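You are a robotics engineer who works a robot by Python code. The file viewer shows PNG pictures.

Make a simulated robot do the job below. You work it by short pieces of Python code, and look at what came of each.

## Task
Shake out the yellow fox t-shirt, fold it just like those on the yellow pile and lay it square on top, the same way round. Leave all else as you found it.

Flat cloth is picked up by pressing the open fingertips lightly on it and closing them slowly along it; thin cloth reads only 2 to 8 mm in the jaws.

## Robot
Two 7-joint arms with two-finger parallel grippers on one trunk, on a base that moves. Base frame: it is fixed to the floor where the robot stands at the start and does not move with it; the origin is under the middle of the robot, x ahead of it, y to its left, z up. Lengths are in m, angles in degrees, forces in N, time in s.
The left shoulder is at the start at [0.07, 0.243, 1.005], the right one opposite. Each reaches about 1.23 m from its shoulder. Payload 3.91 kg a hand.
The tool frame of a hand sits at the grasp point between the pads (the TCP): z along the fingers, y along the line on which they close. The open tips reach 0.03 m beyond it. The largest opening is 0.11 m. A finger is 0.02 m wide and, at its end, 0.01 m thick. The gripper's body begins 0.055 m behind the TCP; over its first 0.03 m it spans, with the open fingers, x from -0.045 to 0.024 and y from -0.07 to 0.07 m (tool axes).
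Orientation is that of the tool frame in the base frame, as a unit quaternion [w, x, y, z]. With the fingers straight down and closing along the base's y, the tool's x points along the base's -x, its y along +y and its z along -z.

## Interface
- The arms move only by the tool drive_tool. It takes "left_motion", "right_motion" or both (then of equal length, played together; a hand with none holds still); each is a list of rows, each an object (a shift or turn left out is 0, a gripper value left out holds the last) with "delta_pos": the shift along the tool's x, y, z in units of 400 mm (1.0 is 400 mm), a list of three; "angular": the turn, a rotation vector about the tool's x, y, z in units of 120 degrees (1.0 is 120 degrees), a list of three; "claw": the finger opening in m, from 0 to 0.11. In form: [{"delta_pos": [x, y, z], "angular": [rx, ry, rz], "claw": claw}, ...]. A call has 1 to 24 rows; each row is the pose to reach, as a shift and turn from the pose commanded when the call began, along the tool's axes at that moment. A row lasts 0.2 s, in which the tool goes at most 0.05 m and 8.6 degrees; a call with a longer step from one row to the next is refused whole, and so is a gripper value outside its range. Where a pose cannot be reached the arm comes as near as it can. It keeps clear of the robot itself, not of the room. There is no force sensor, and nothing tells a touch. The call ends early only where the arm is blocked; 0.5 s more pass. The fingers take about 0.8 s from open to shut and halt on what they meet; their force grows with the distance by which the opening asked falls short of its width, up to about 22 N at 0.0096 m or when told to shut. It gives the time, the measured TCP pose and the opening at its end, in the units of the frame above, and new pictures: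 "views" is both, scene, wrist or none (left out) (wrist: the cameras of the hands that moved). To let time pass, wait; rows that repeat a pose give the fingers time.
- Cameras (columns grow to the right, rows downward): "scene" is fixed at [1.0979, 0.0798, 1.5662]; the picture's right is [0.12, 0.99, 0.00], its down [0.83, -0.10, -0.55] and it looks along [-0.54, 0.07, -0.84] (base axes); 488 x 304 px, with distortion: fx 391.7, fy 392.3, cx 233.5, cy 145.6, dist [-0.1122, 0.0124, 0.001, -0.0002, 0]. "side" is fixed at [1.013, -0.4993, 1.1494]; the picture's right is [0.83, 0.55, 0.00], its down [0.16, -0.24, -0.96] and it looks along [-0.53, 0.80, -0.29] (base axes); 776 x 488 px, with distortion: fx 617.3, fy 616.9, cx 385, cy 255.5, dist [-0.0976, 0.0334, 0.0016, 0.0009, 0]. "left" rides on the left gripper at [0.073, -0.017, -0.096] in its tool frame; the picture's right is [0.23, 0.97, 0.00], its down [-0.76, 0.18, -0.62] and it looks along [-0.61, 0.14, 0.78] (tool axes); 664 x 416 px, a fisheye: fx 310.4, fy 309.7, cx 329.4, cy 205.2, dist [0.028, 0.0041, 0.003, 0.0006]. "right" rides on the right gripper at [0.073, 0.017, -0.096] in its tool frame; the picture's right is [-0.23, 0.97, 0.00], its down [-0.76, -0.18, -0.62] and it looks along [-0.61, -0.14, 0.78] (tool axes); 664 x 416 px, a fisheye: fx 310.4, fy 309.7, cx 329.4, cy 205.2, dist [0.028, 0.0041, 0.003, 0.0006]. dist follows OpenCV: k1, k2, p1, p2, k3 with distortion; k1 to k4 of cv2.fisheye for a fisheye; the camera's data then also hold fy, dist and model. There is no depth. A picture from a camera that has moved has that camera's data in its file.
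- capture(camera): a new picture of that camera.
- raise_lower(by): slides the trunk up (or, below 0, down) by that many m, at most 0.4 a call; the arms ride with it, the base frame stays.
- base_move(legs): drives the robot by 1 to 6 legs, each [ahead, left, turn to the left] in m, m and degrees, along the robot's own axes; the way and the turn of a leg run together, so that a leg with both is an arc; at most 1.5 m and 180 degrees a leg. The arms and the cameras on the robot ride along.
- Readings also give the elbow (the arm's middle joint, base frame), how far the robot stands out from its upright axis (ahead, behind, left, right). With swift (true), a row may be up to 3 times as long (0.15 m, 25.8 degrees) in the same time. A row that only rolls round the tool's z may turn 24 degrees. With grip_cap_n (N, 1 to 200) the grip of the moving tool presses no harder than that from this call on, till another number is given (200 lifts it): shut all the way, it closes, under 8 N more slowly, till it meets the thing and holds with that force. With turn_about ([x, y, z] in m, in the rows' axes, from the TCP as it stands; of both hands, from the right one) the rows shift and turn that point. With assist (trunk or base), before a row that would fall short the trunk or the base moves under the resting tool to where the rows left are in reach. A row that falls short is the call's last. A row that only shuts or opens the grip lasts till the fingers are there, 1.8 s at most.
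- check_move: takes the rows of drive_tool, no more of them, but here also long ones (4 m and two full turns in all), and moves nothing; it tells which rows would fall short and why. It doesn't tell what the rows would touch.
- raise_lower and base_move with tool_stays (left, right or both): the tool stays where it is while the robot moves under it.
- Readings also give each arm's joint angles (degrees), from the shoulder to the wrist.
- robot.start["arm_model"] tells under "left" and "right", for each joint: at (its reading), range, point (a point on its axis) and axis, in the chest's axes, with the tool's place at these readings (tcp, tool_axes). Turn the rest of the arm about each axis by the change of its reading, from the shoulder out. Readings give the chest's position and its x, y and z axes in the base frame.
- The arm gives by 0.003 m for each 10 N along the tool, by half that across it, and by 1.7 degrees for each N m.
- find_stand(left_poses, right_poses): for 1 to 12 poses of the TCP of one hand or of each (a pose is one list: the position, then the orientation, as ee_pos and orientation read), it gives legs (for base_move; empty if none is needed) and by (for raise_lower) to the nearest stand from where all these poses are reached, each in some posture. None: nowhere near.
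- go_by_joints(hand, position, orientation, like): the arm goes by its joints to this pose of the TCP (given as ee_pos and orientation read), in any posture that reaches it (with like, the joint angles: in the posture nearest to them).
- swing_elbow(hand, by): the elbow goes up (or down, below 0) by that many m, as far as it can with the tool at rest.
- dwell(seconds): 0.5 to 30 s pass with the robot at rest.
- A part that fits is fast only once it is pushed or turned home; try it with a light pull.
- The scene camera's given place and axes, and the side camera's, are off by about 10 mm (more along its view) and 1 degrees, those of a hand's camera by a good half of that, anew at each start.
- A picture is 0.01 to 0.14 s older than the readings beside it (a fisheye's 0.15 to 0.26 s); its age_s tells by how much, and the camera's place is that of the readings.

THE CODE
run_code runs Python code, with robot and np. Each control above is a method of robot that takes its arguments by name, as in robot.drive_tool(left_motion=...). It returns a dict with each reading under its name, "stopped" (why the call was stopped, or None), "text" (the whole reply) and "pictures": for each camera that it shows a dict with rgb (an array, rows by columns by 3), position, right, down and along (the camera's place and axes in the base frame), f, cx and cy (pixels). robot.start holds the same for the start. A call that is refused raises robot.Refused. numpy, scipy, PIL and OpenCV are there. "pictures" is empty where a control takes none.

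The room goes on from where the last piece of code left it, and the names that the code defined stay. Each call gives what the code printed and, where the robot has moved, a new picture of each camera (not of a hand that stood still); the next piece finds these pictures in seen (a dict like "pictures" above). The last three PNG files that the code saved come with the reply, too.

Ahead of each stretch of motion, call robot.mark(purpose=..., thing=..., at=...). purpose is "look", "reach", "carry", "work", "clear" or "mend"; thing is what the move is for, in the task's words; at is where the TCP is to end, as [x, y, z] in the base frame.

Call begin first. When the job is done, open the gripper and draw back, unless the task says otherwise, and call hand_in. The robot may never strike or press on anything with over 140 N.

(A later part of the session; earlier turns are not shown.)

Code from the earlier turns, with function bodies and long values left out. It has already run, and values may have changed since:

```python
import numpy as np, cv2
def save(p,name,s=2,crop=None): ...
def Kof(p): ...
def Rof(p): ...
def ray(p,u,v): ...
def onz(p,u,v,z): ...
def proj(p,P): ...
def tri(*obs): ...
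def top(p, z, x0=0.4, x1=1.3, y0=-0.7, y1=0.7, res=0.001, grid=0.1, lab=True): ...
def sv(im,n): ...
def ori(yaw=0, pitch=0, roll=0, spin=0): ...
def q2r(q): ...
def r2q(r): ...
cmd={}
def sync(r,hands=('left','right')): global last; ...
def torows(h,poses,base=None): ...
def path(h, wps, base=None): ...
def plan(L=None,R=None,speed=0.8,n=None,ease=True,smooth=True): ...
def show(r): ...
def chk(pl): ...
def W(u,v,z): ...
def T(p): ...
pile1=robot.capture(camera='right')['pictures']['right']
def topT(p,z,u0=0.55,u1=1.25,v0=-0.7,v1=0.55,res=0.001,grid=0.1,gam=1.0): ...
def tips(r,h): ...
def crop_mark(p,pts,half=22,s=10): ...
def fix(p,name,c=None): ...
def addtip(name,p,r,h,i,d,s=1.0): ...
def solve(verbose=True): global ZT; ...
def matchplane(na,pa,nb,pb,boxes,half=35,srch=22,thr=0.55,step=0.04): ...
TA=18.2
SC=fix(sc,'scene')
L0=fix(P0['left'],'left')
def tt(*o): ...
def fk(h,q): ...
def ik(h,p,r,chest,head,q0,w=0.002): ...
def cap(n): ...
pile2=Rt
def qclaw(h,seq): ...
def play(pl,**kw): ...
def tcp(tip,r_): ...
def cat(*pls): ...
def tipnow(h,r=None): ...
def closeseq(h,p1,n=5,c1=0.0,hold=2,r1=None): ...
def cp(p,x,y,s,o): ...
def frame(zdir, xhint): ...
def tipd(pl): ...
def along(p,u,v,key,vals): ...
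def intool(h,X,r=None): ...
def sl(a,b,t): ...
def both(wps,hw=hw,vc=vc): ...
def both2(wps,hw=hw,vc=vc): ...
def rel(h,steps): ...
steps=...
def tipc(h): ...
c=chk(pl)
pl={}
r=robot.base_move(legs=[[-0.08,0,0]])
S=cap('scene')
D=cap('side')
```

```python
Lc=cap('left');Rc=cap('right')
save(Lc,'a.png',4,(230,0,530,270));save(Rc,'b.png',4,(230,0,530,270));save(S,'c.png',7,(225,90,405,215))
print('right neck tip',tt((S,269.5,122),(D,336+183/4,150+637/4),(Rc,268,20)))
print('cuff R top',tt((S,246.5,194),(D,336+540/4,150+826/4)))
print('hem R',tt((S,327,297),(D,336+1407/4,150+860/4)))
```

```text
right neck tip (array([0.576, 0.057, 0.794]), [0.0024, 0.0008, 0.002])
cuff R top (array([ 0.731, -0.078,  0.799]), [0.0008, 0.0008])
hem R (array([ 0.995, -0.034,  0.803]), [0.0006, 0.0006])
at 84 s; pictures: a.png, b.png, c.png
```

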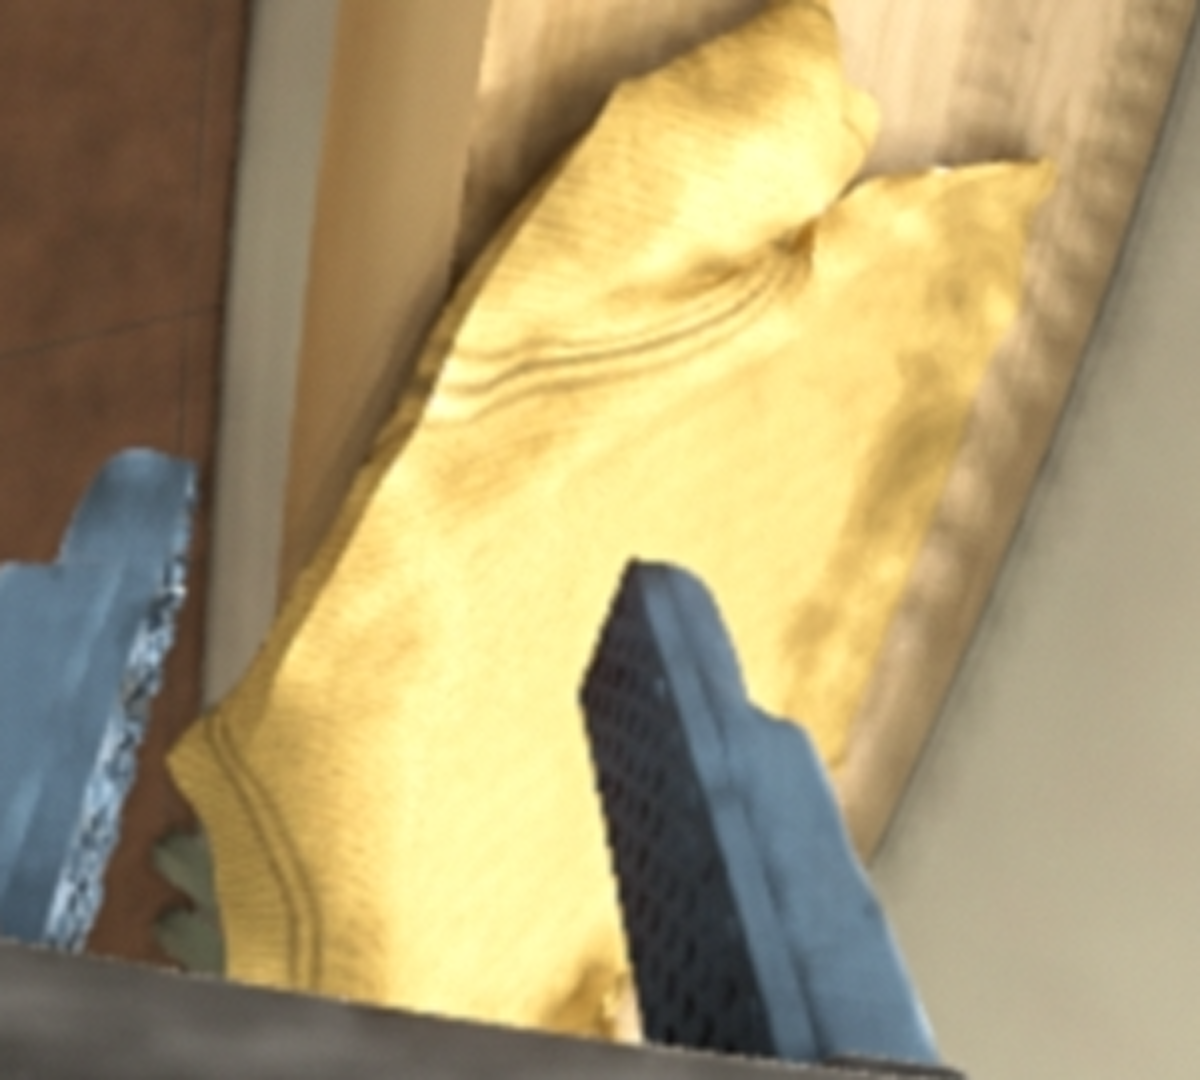

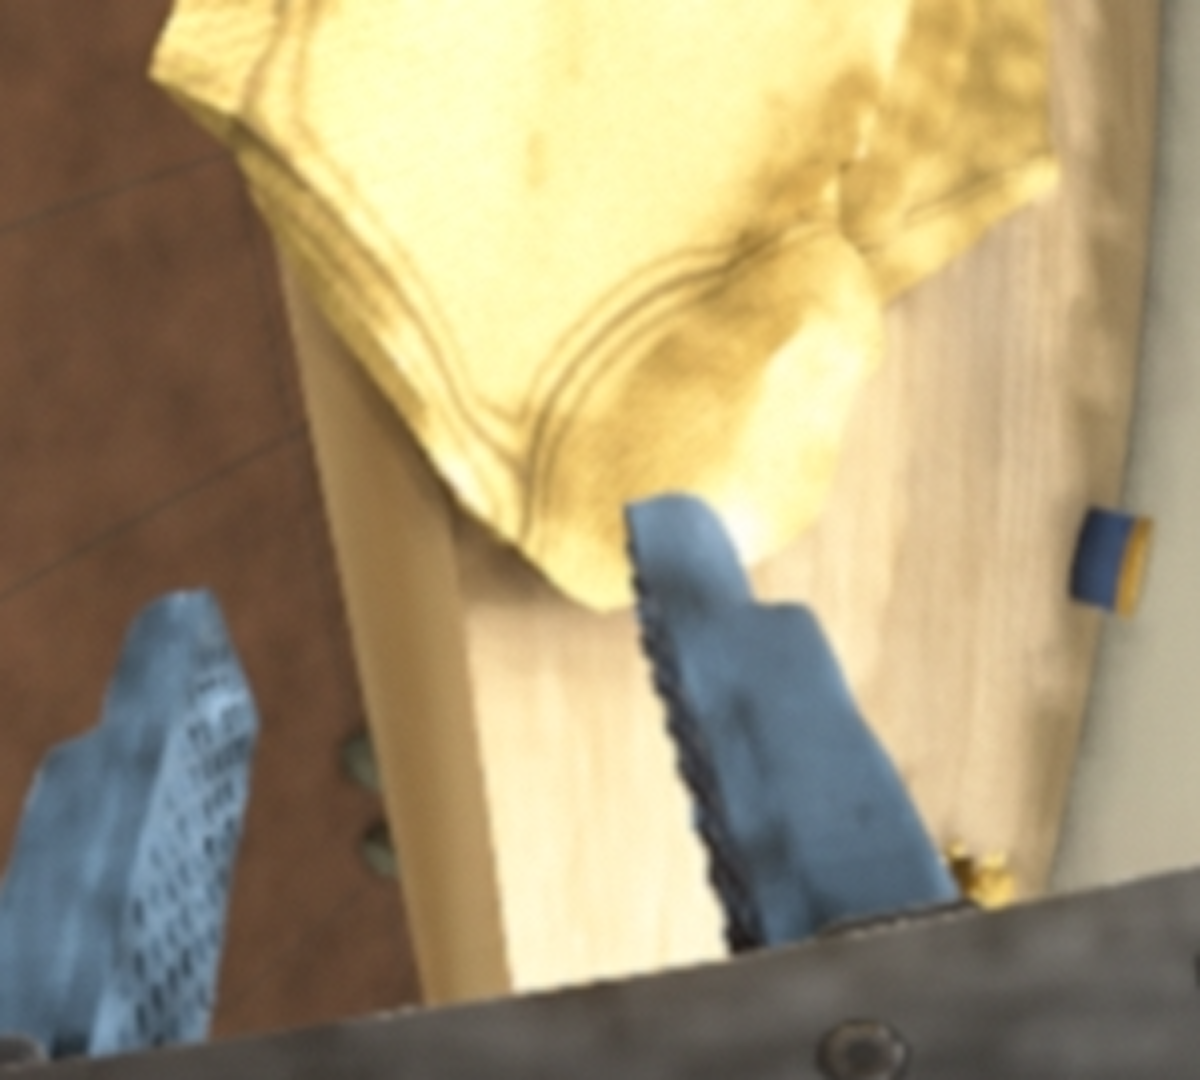

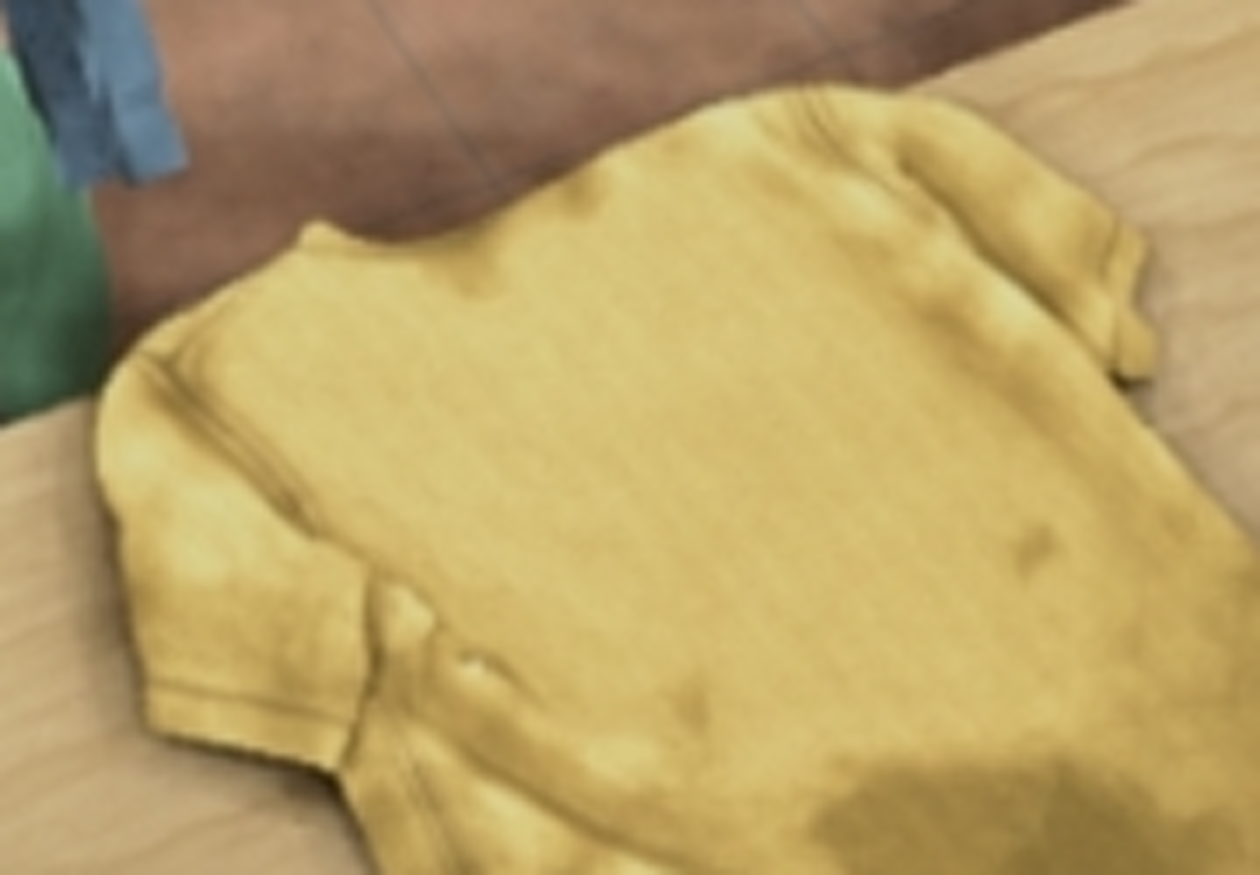

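```python
PL=fix(pile1,'right')
a=topT(PL,0.835,0.74,1.02,-0.6,-0.27,0.0005,0.05); b=topT(SC,0.835,0.74,1.02,-0.6,-0.27,0.0005,0.05)
c_=topT(pile2,0.835,0.74,1.02,-0.6,-0.27,0.0005,0.05); d=topT(L0,0.835,0.74,1.02,-0.6,-0.27,0.0005,0.05,gam=1.5)
sv(np.vstack([np.hstack([a,b]),np.hstack([c_,d])]),'a.png')
```

```text
at 84 s; pictures: a.png
```

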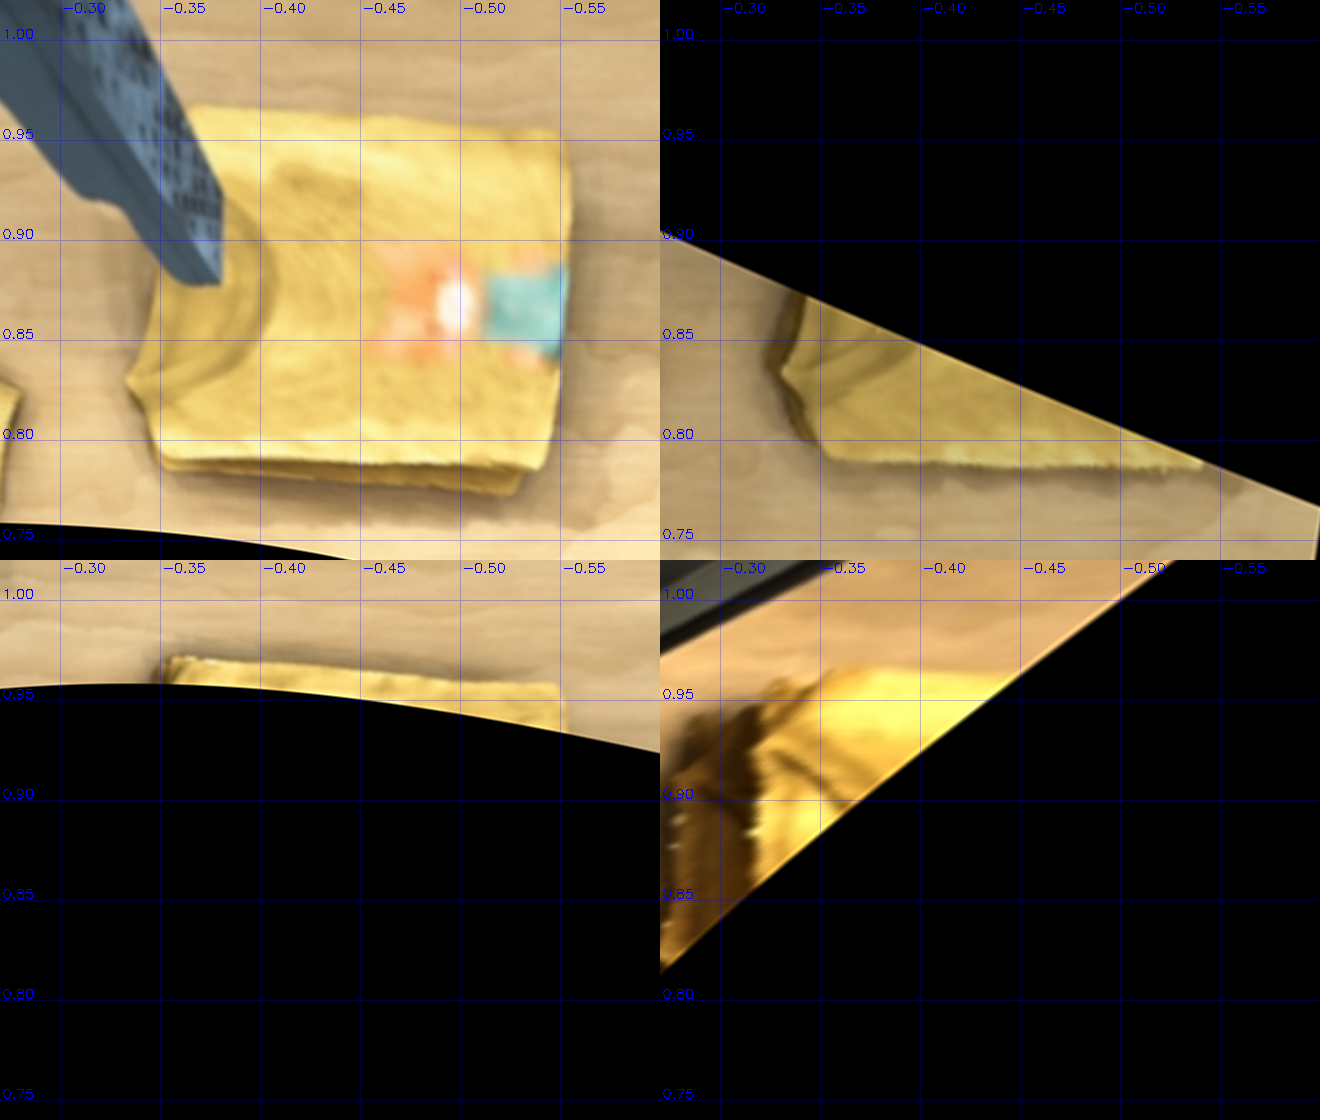

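```python
gL=ori(TA,0,4); gRr=ori(TA,0,4,spin=-195)
L=[(tcp(W(0.60,0.235,0.885),ori(TA,38,spin=-85)),ori(TA,38,spin=-85),0.046),(tcp(W(0.80,0.10,0.93),ori(TA,12,spin=-40)),ori(TA,12,spin=-40),0.046),(tcp(W(0.970,-0.028,0.845),gL),gL,0.046)]
R=[(tcp(W(0.58,-0.012,0.875),ori(TA,38,spin=-95)),ori(TA,38,spin=-95),0.046),(tcp(W(0.66,-0.04,0.90),ori(TA,14,spin=-150)),ori(TA,14,spin=-150),0.046),(tcp(W(0.710,-0.062,0.85),gRr),gRr,0.046)]
pl=plan(L=L,R=R,speed=0.9); c=chk(pl)
robot.mark(purpose='reach',thing='right side of the yellow fox t-shirt',at=tcp(W(0.97,-0.028,0.8),gL).tolist())
if 'every row' in c['text']:
    r=play(pl); print(tipnow('left'),tipnow('right'))
    Lc=cap('left');Rc=cap('right');sv(np.hstack([topT(Lc,0.803,0.85,1.05,-0.13,0.1,0.0004,0.02),topT(Rc,0.808,0.6,0.8,-0.17,0.06,0.0004,0.02)]),'a.png')
```

```text
17 rows: every row is in reach
t 88.6 stopped None
  left [0.9308, 0.2726, 0.874] [-0.006, -0.157, 0.987, 0.033] open 0.0478 q [66.6, 15.5, -74.2, 65.3, 62.8, -91.1, 47.1] elbow [0.4747, 0.4686, 1.1033]
  right [0.6953, 0.16, 0.879] [-0.035, 0.999, 0.026, -0.011] open 0.0484 q [74.0, 31.8, -95.9, 107.5, -107.2, 76.5, 92.6] elbow [0.7033, -0.3451, 1.1683]
[ 0.9693 -0.0297  0.8441] [ 0.7105 -0.063   0.8491]
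at 89 s; pictures: scene, right, left, side, a.png
```

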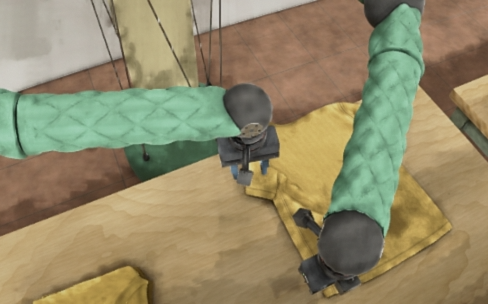

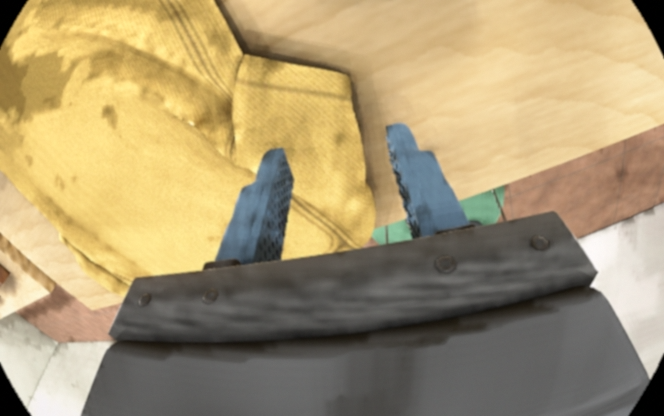

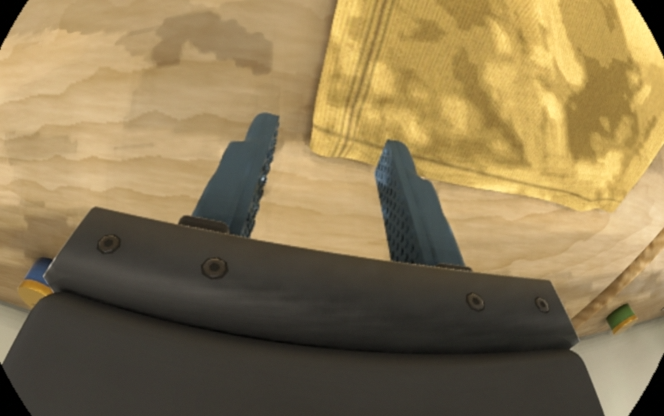

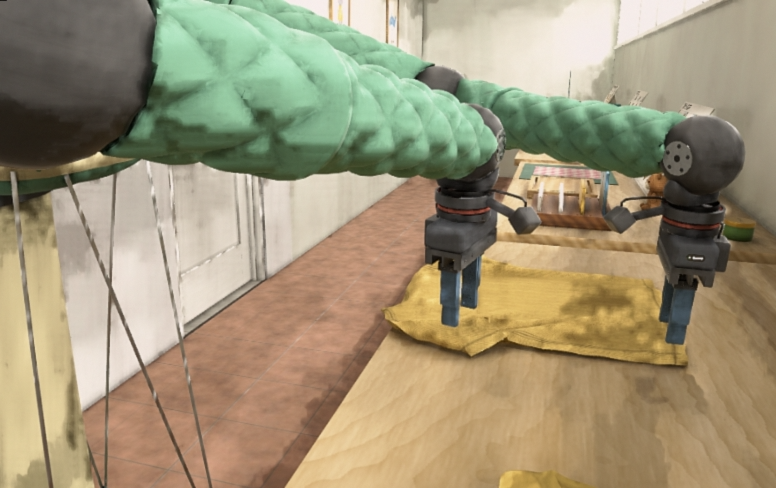

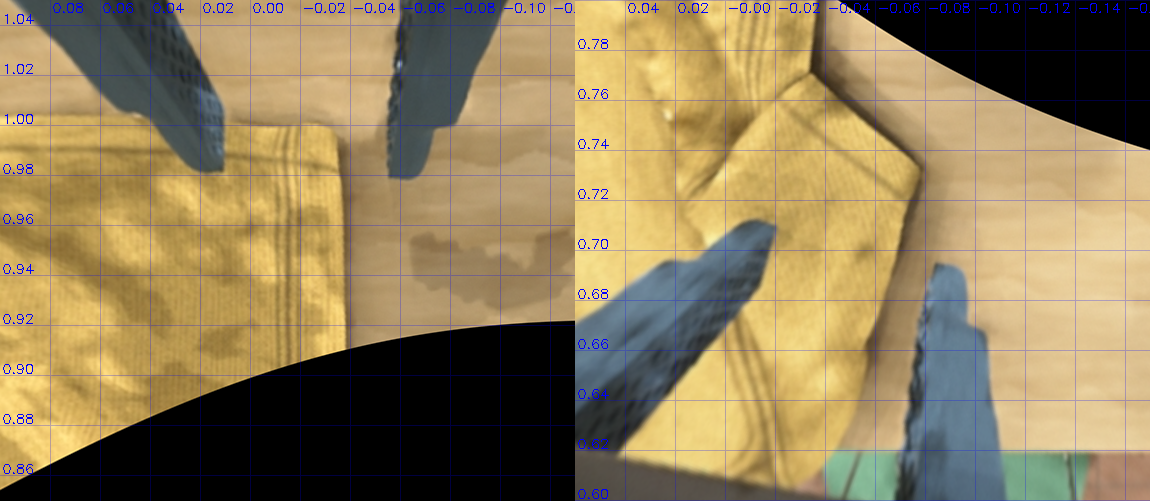

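```python
pl={'left':[(tcp(W(0.972,-0.026,z),gL),gL,0.04) for z in (0.825,0.808,0.801,0.7985)],'right':[(tcp(W(0.710,-0.061,z),gRr),gRr,0.042) for z in (0.828,0.81,0.801,0.7985)]}
r=play(pl); print(tipnow('left'),tipnow('right'))
Lc=cap('left');Rc=cap('right');sv(np.hstack([cv2.resize(Lc['rgb'][20:260,200:470],None,fx=3,fy=3),cv2.resize(Rc['rgb'][20:260,200:470],None,fx=3,fy=3)]),'a.png')
```

```text
t 89.6 stopped None
  left [0.9326, 0.2773, 0.8323] [-0.006, -0.158, 0.987, 0.033] open 0.04 q [65.2, 14.5, -75.6, 61.7, 62.2, -87.5, 45.7] elbow [0.4706, 0.4586, 1.0874]
  right [0.6963, 0.1623, 0.832] [-0.036, 0.999, 0.027, -0.007] open 0.0421 q [71.6, 30.9, -97.8, 104.9, -110.1, 73.6, 92.1] elbow [0.6989, -0.3416, 1.1473]
  off left [0.0005 0.0004 0.0039] 0.2
  off right [0.0021 0.0005 0.0036] 0.5
[ 0.9725 -0.0258  0.8024] [ 0.7124 -0.0611  0.8021]
at 90 s; pictures: scene, right, left, side, a.png
```

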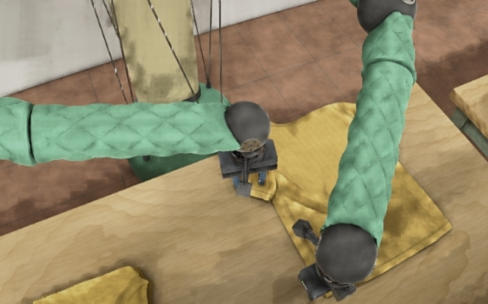

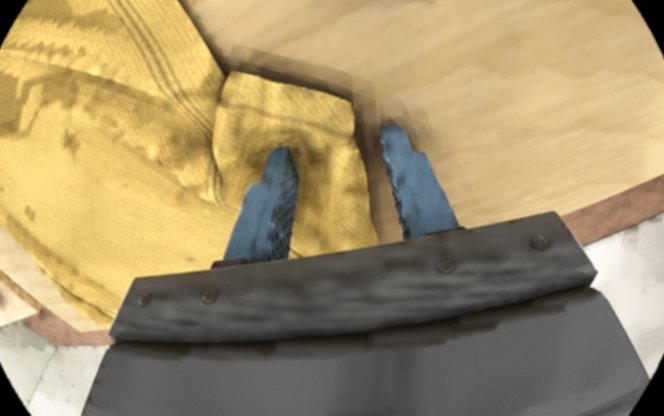

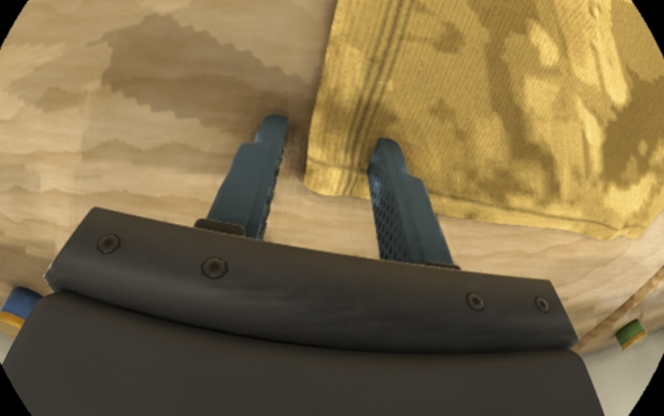

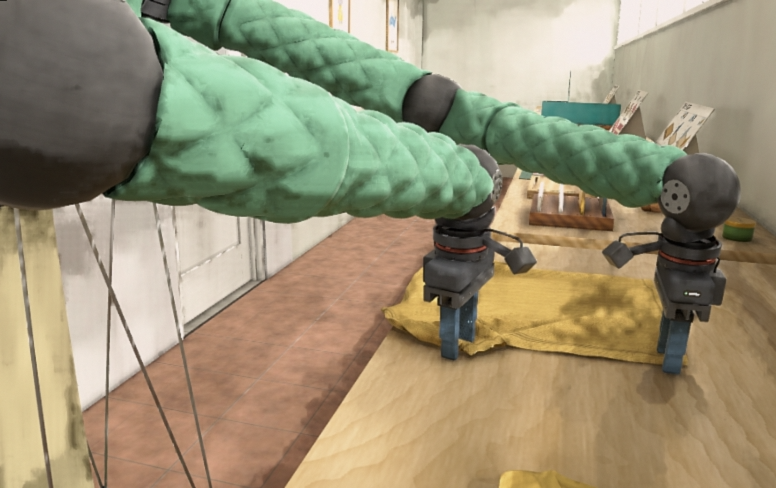

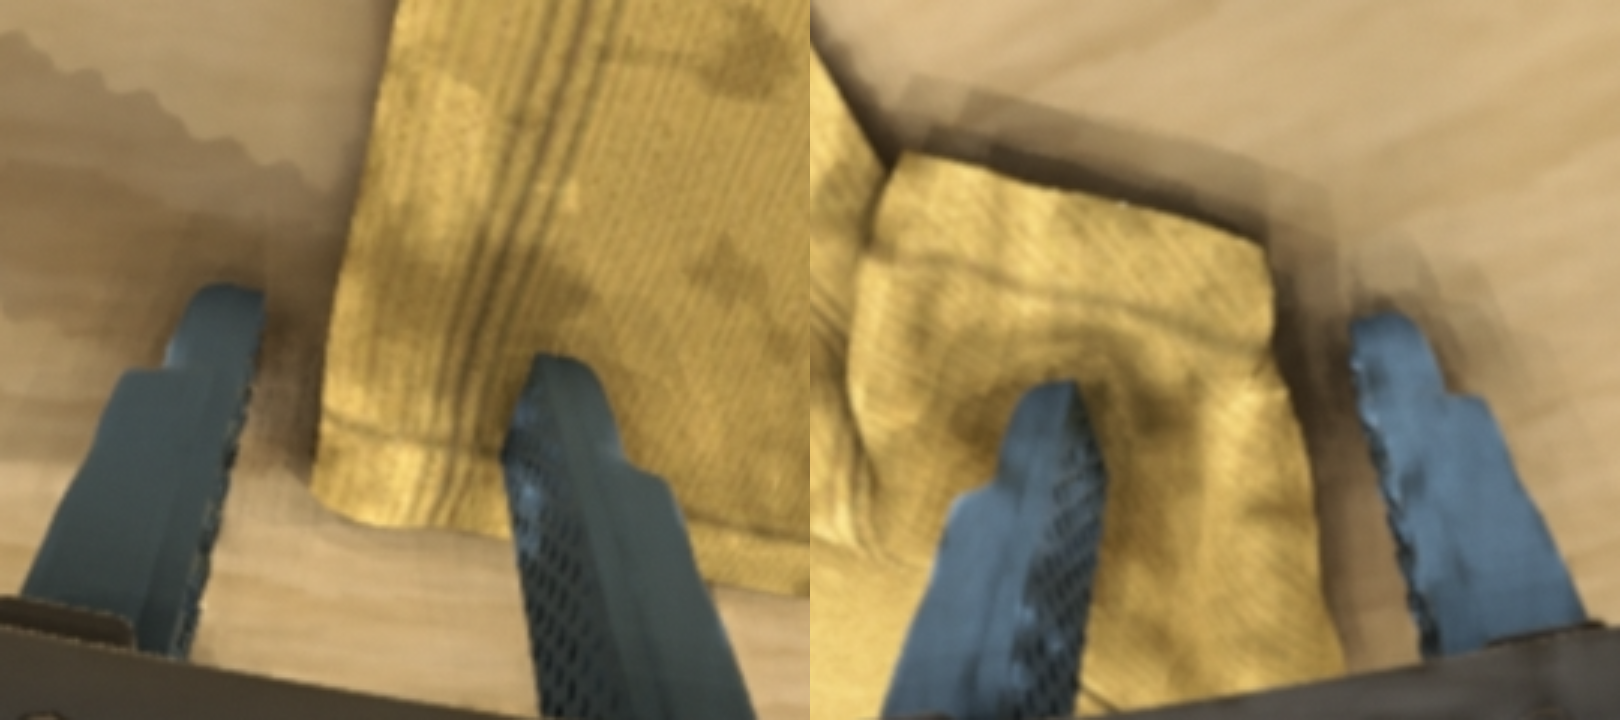

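```python
pl={'left':closeseq('left',cmd['left']['p']+W(0,0.006,0),6,hold=1),'right':closeseq('right',cmd['right']['p']+W(0.001,0.005,0),6,hold=1)}
r=play(pl); print(tipnow('left'),tipnow('right'))
def wrists(n='a.png',box=(200,20,470,260),s=3):
    global Lc,Rc
    Lc=cap('left');Rc=cap('right');sv(np.hstack([cv2.resize(p['rgb'][box[1]:box[3],box[0]:box[2]],None,fx=s,fy=s,interpolation=cv2.INTER_CUBIC) for p in (Lc,Rc)]),n)
wrists()
```

```text
t 91.1 stopped None
  left [0.932, 0.281, 0.8324] [-0.004, -0.159, 0.987, 0.035] open 0.0077 q [65.1, 14.8, -75.6, 61.8, 62.0, -87.6, 45.6] elbow [0.4672, 0.4635, 1.088]
  right [0.6952, 0.1655, 0.8332] [-0.038, 0.999, 0.031, -0.011] open 0.0083 q [71.5, 30.5, -97.5, 104.3, -109.5, 73.6, 91.4] elbow [0.6992, -0.3368, 1.1462]
  off left [ 0.0017 -0.0016  0.004 ] 0.2
  off right [ 0.0016 -0.0014  0.0048] 0.6
[ 0.9732 -0.022   0.8025] [ 0.7121 -0.0575  0.8033]
at 91 s; pictures: scene, right, left, side, a.png
```

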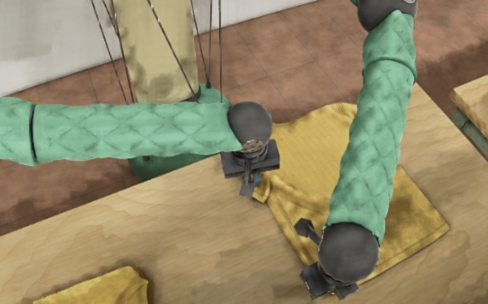

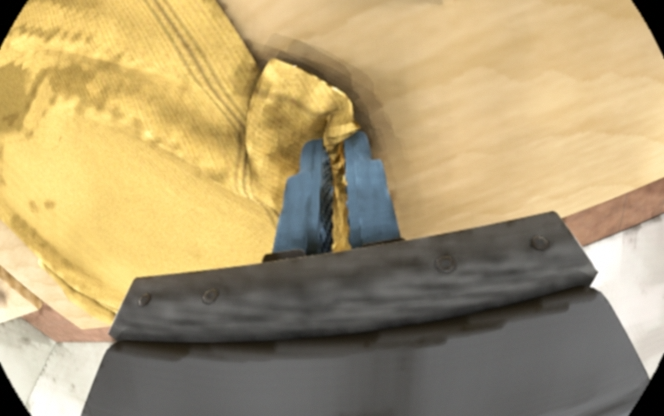

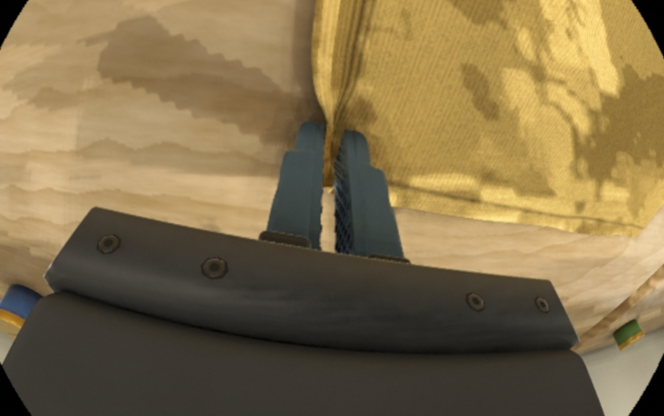

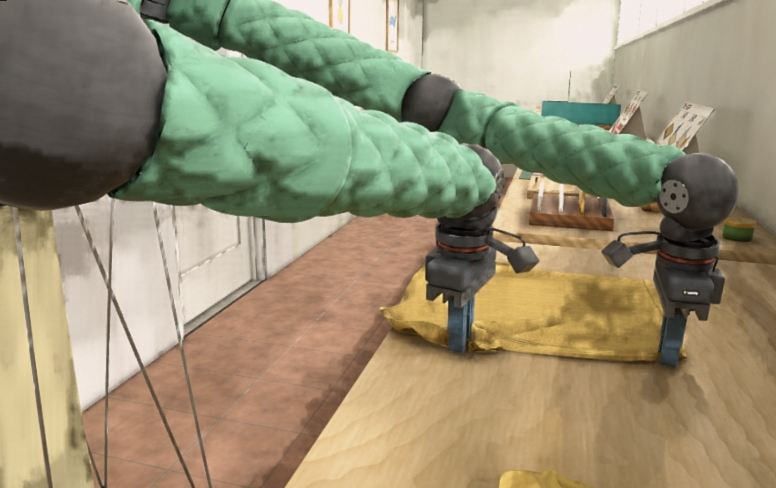

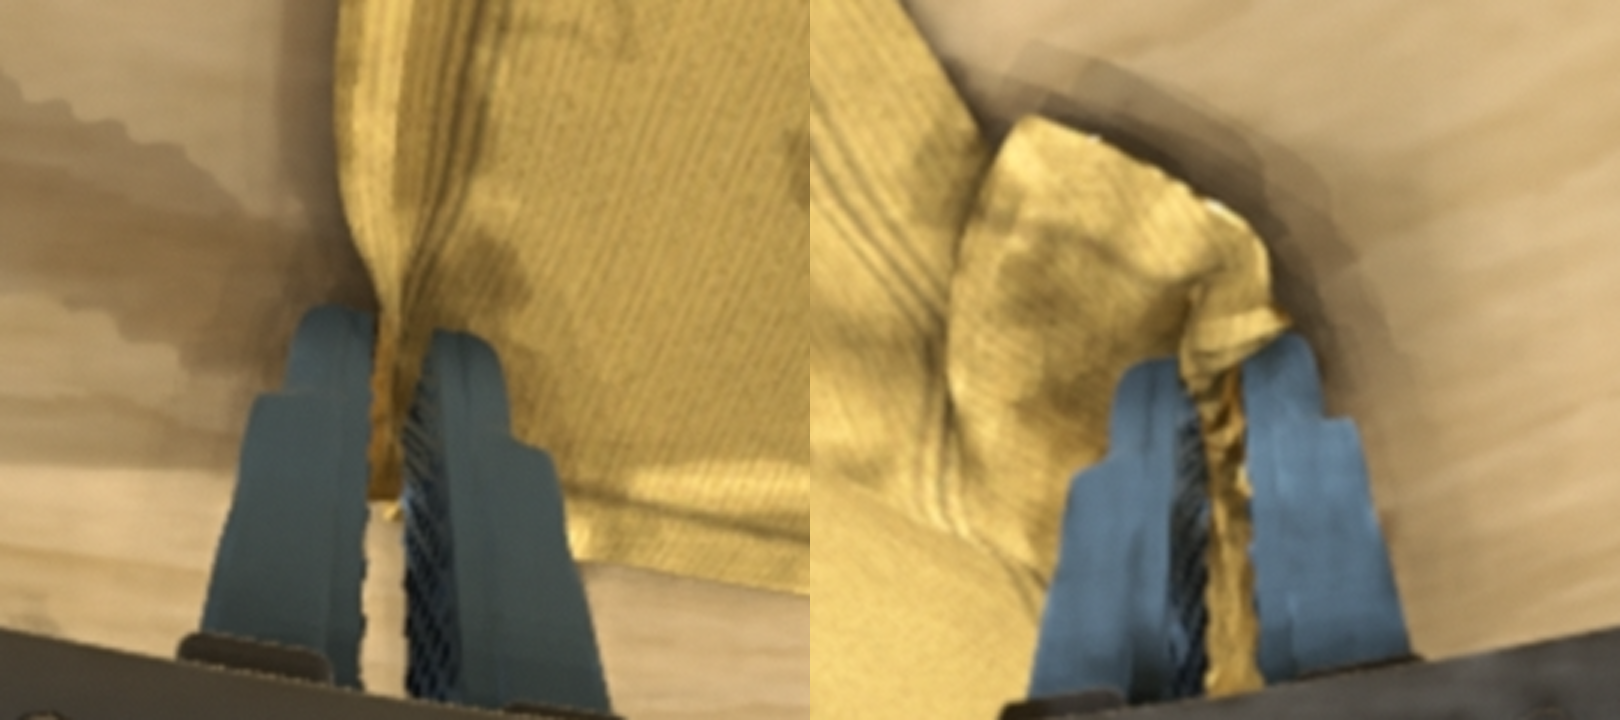

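```python
S=cap('scene');D=cap('side');sv(topT(S,0.805,0.52,1.08,-0.18,0.42,0.0005,0.05),'a.png');save(D,'b.png',4,(336,180,736,420))
print(T(onz(D,381,311,0.796)),T(onz(D,383.5,309.3,0.796)))
```

```text
[0.57908661 0.04348258 0.796     ] [0.58086749 0.05109796 0.796     ]
at 91 s; pictures: a.png, b.png
```

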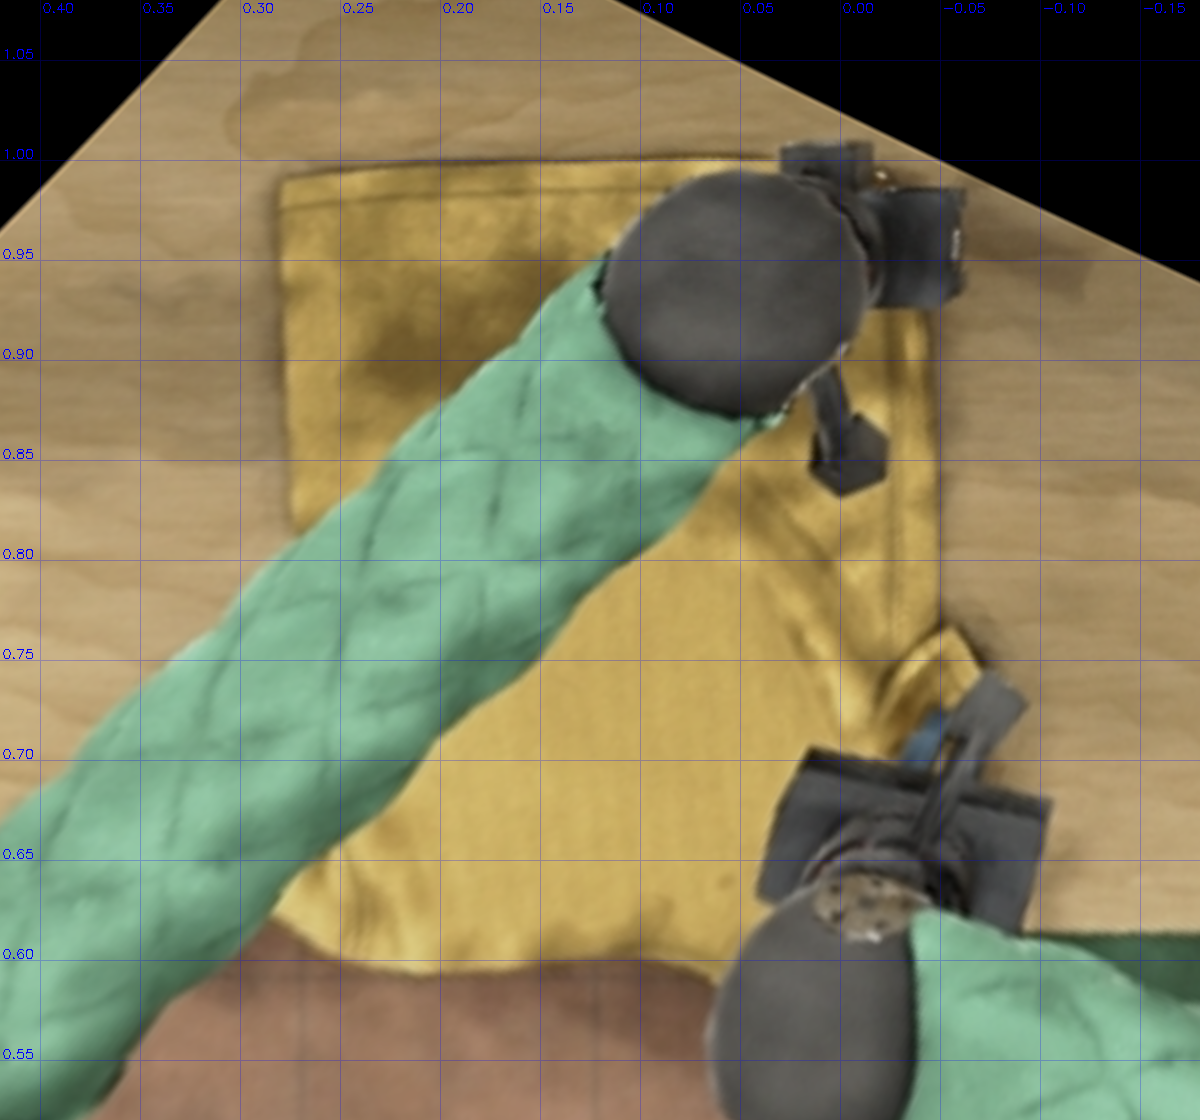

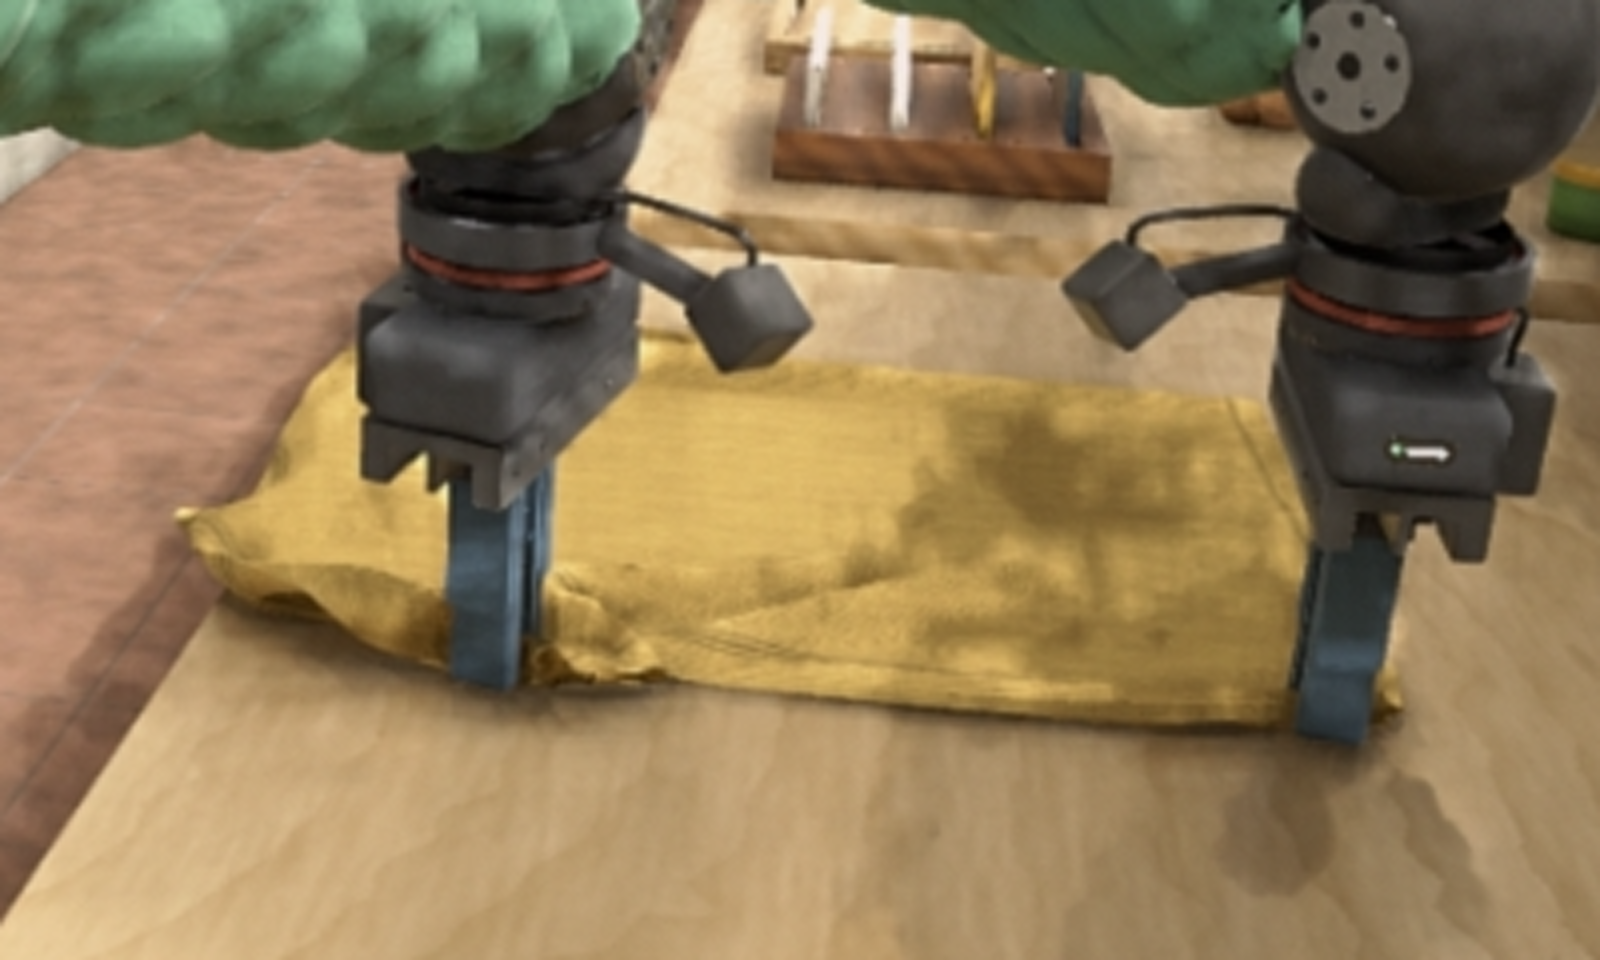

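```python
def arc(h,wps):
    out=[]
    for u,v,z,roll,spin in wps:
        gg=ori(TA,0,roll,spin=spin); out.append((tcp(W(u,v,z),gg),gg,0.0))
    return out
pl={'left':arc('left',[(0.973,-0.021,0.809,3,0),(0.973,-0.018,0.818,-1,0),(0.973,-0.011,0.827,-7,0),(0.973,-0.001,0.833,-13,0),(0.973,0.010,0.836,-19,0),(0.973,0.021,0.835,-25,0),(0.973,0.032,0.832,-31,0),(0.973,0.041,0.827,-36,0),(0.973,0.047,0.823,-40,0)]),
    'right':arc('right',[(0.711,-0.058,0.815,4,-195),(0.708,-0.056,0.838,3,-192),(0.705,-0.043,0.862,0,-187),(0.702,-0.018,0.88,-3,-182),(0.70,0.012,0.888,-7,-177),(0.70,0.045,0.883,-11,-172),(0.70,0.075,0.868,-15,-167),(0.70,0.096,0.851,-18,-163),(0.70,0.106,0.838,-20,-160)])}
robot.mark(purpose='work',thing='fold the right side of the yellow fox t-shirt',at=pl['left'][-1][0].tolist())
c=chk(pl)
def look(box=(336,180,736,420)):
    global S,D
    S=cap('scene');D=cap('side');sv(topT(S,0.808,0.52,1.08,-0.18,0.42,0.0005,0.05),'a.png');save(D,'b.png',4,box); wrists('c.png',(130,0,530,270),2)
if 'every row' in c['text']:
    r=play(pl); print(tipnow('left'),tipnow('right')); look()
```

```text
9 rows: every row is in reach
t 94.1 stopped None
  left [0.9031, 0.3665, 0.8436] [0.053, -0.147, 0.928, -0.338] open 0.0033 q [52.2, 26.4, -53.3, 66.6, 88.7, -72.1, 23.2] elbow [0.3602, 0.5444, 1.0147]
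  right [0.6285, 0.3273, 0.8642] [0.172, 0.931, 0.322, 0.0] open 0.0031 q [79.2, 4.2, -105.0, 89.2, -102.6, 94.1, 68.0] elbow [0.6918, -0.0868, 1.1938]
[0.9723 0.0468 0.8206] [0.6994 0.1045 0.836 ]
at 94 s; pictures: scene, right, left, side, a.png, b.png, c.png
```

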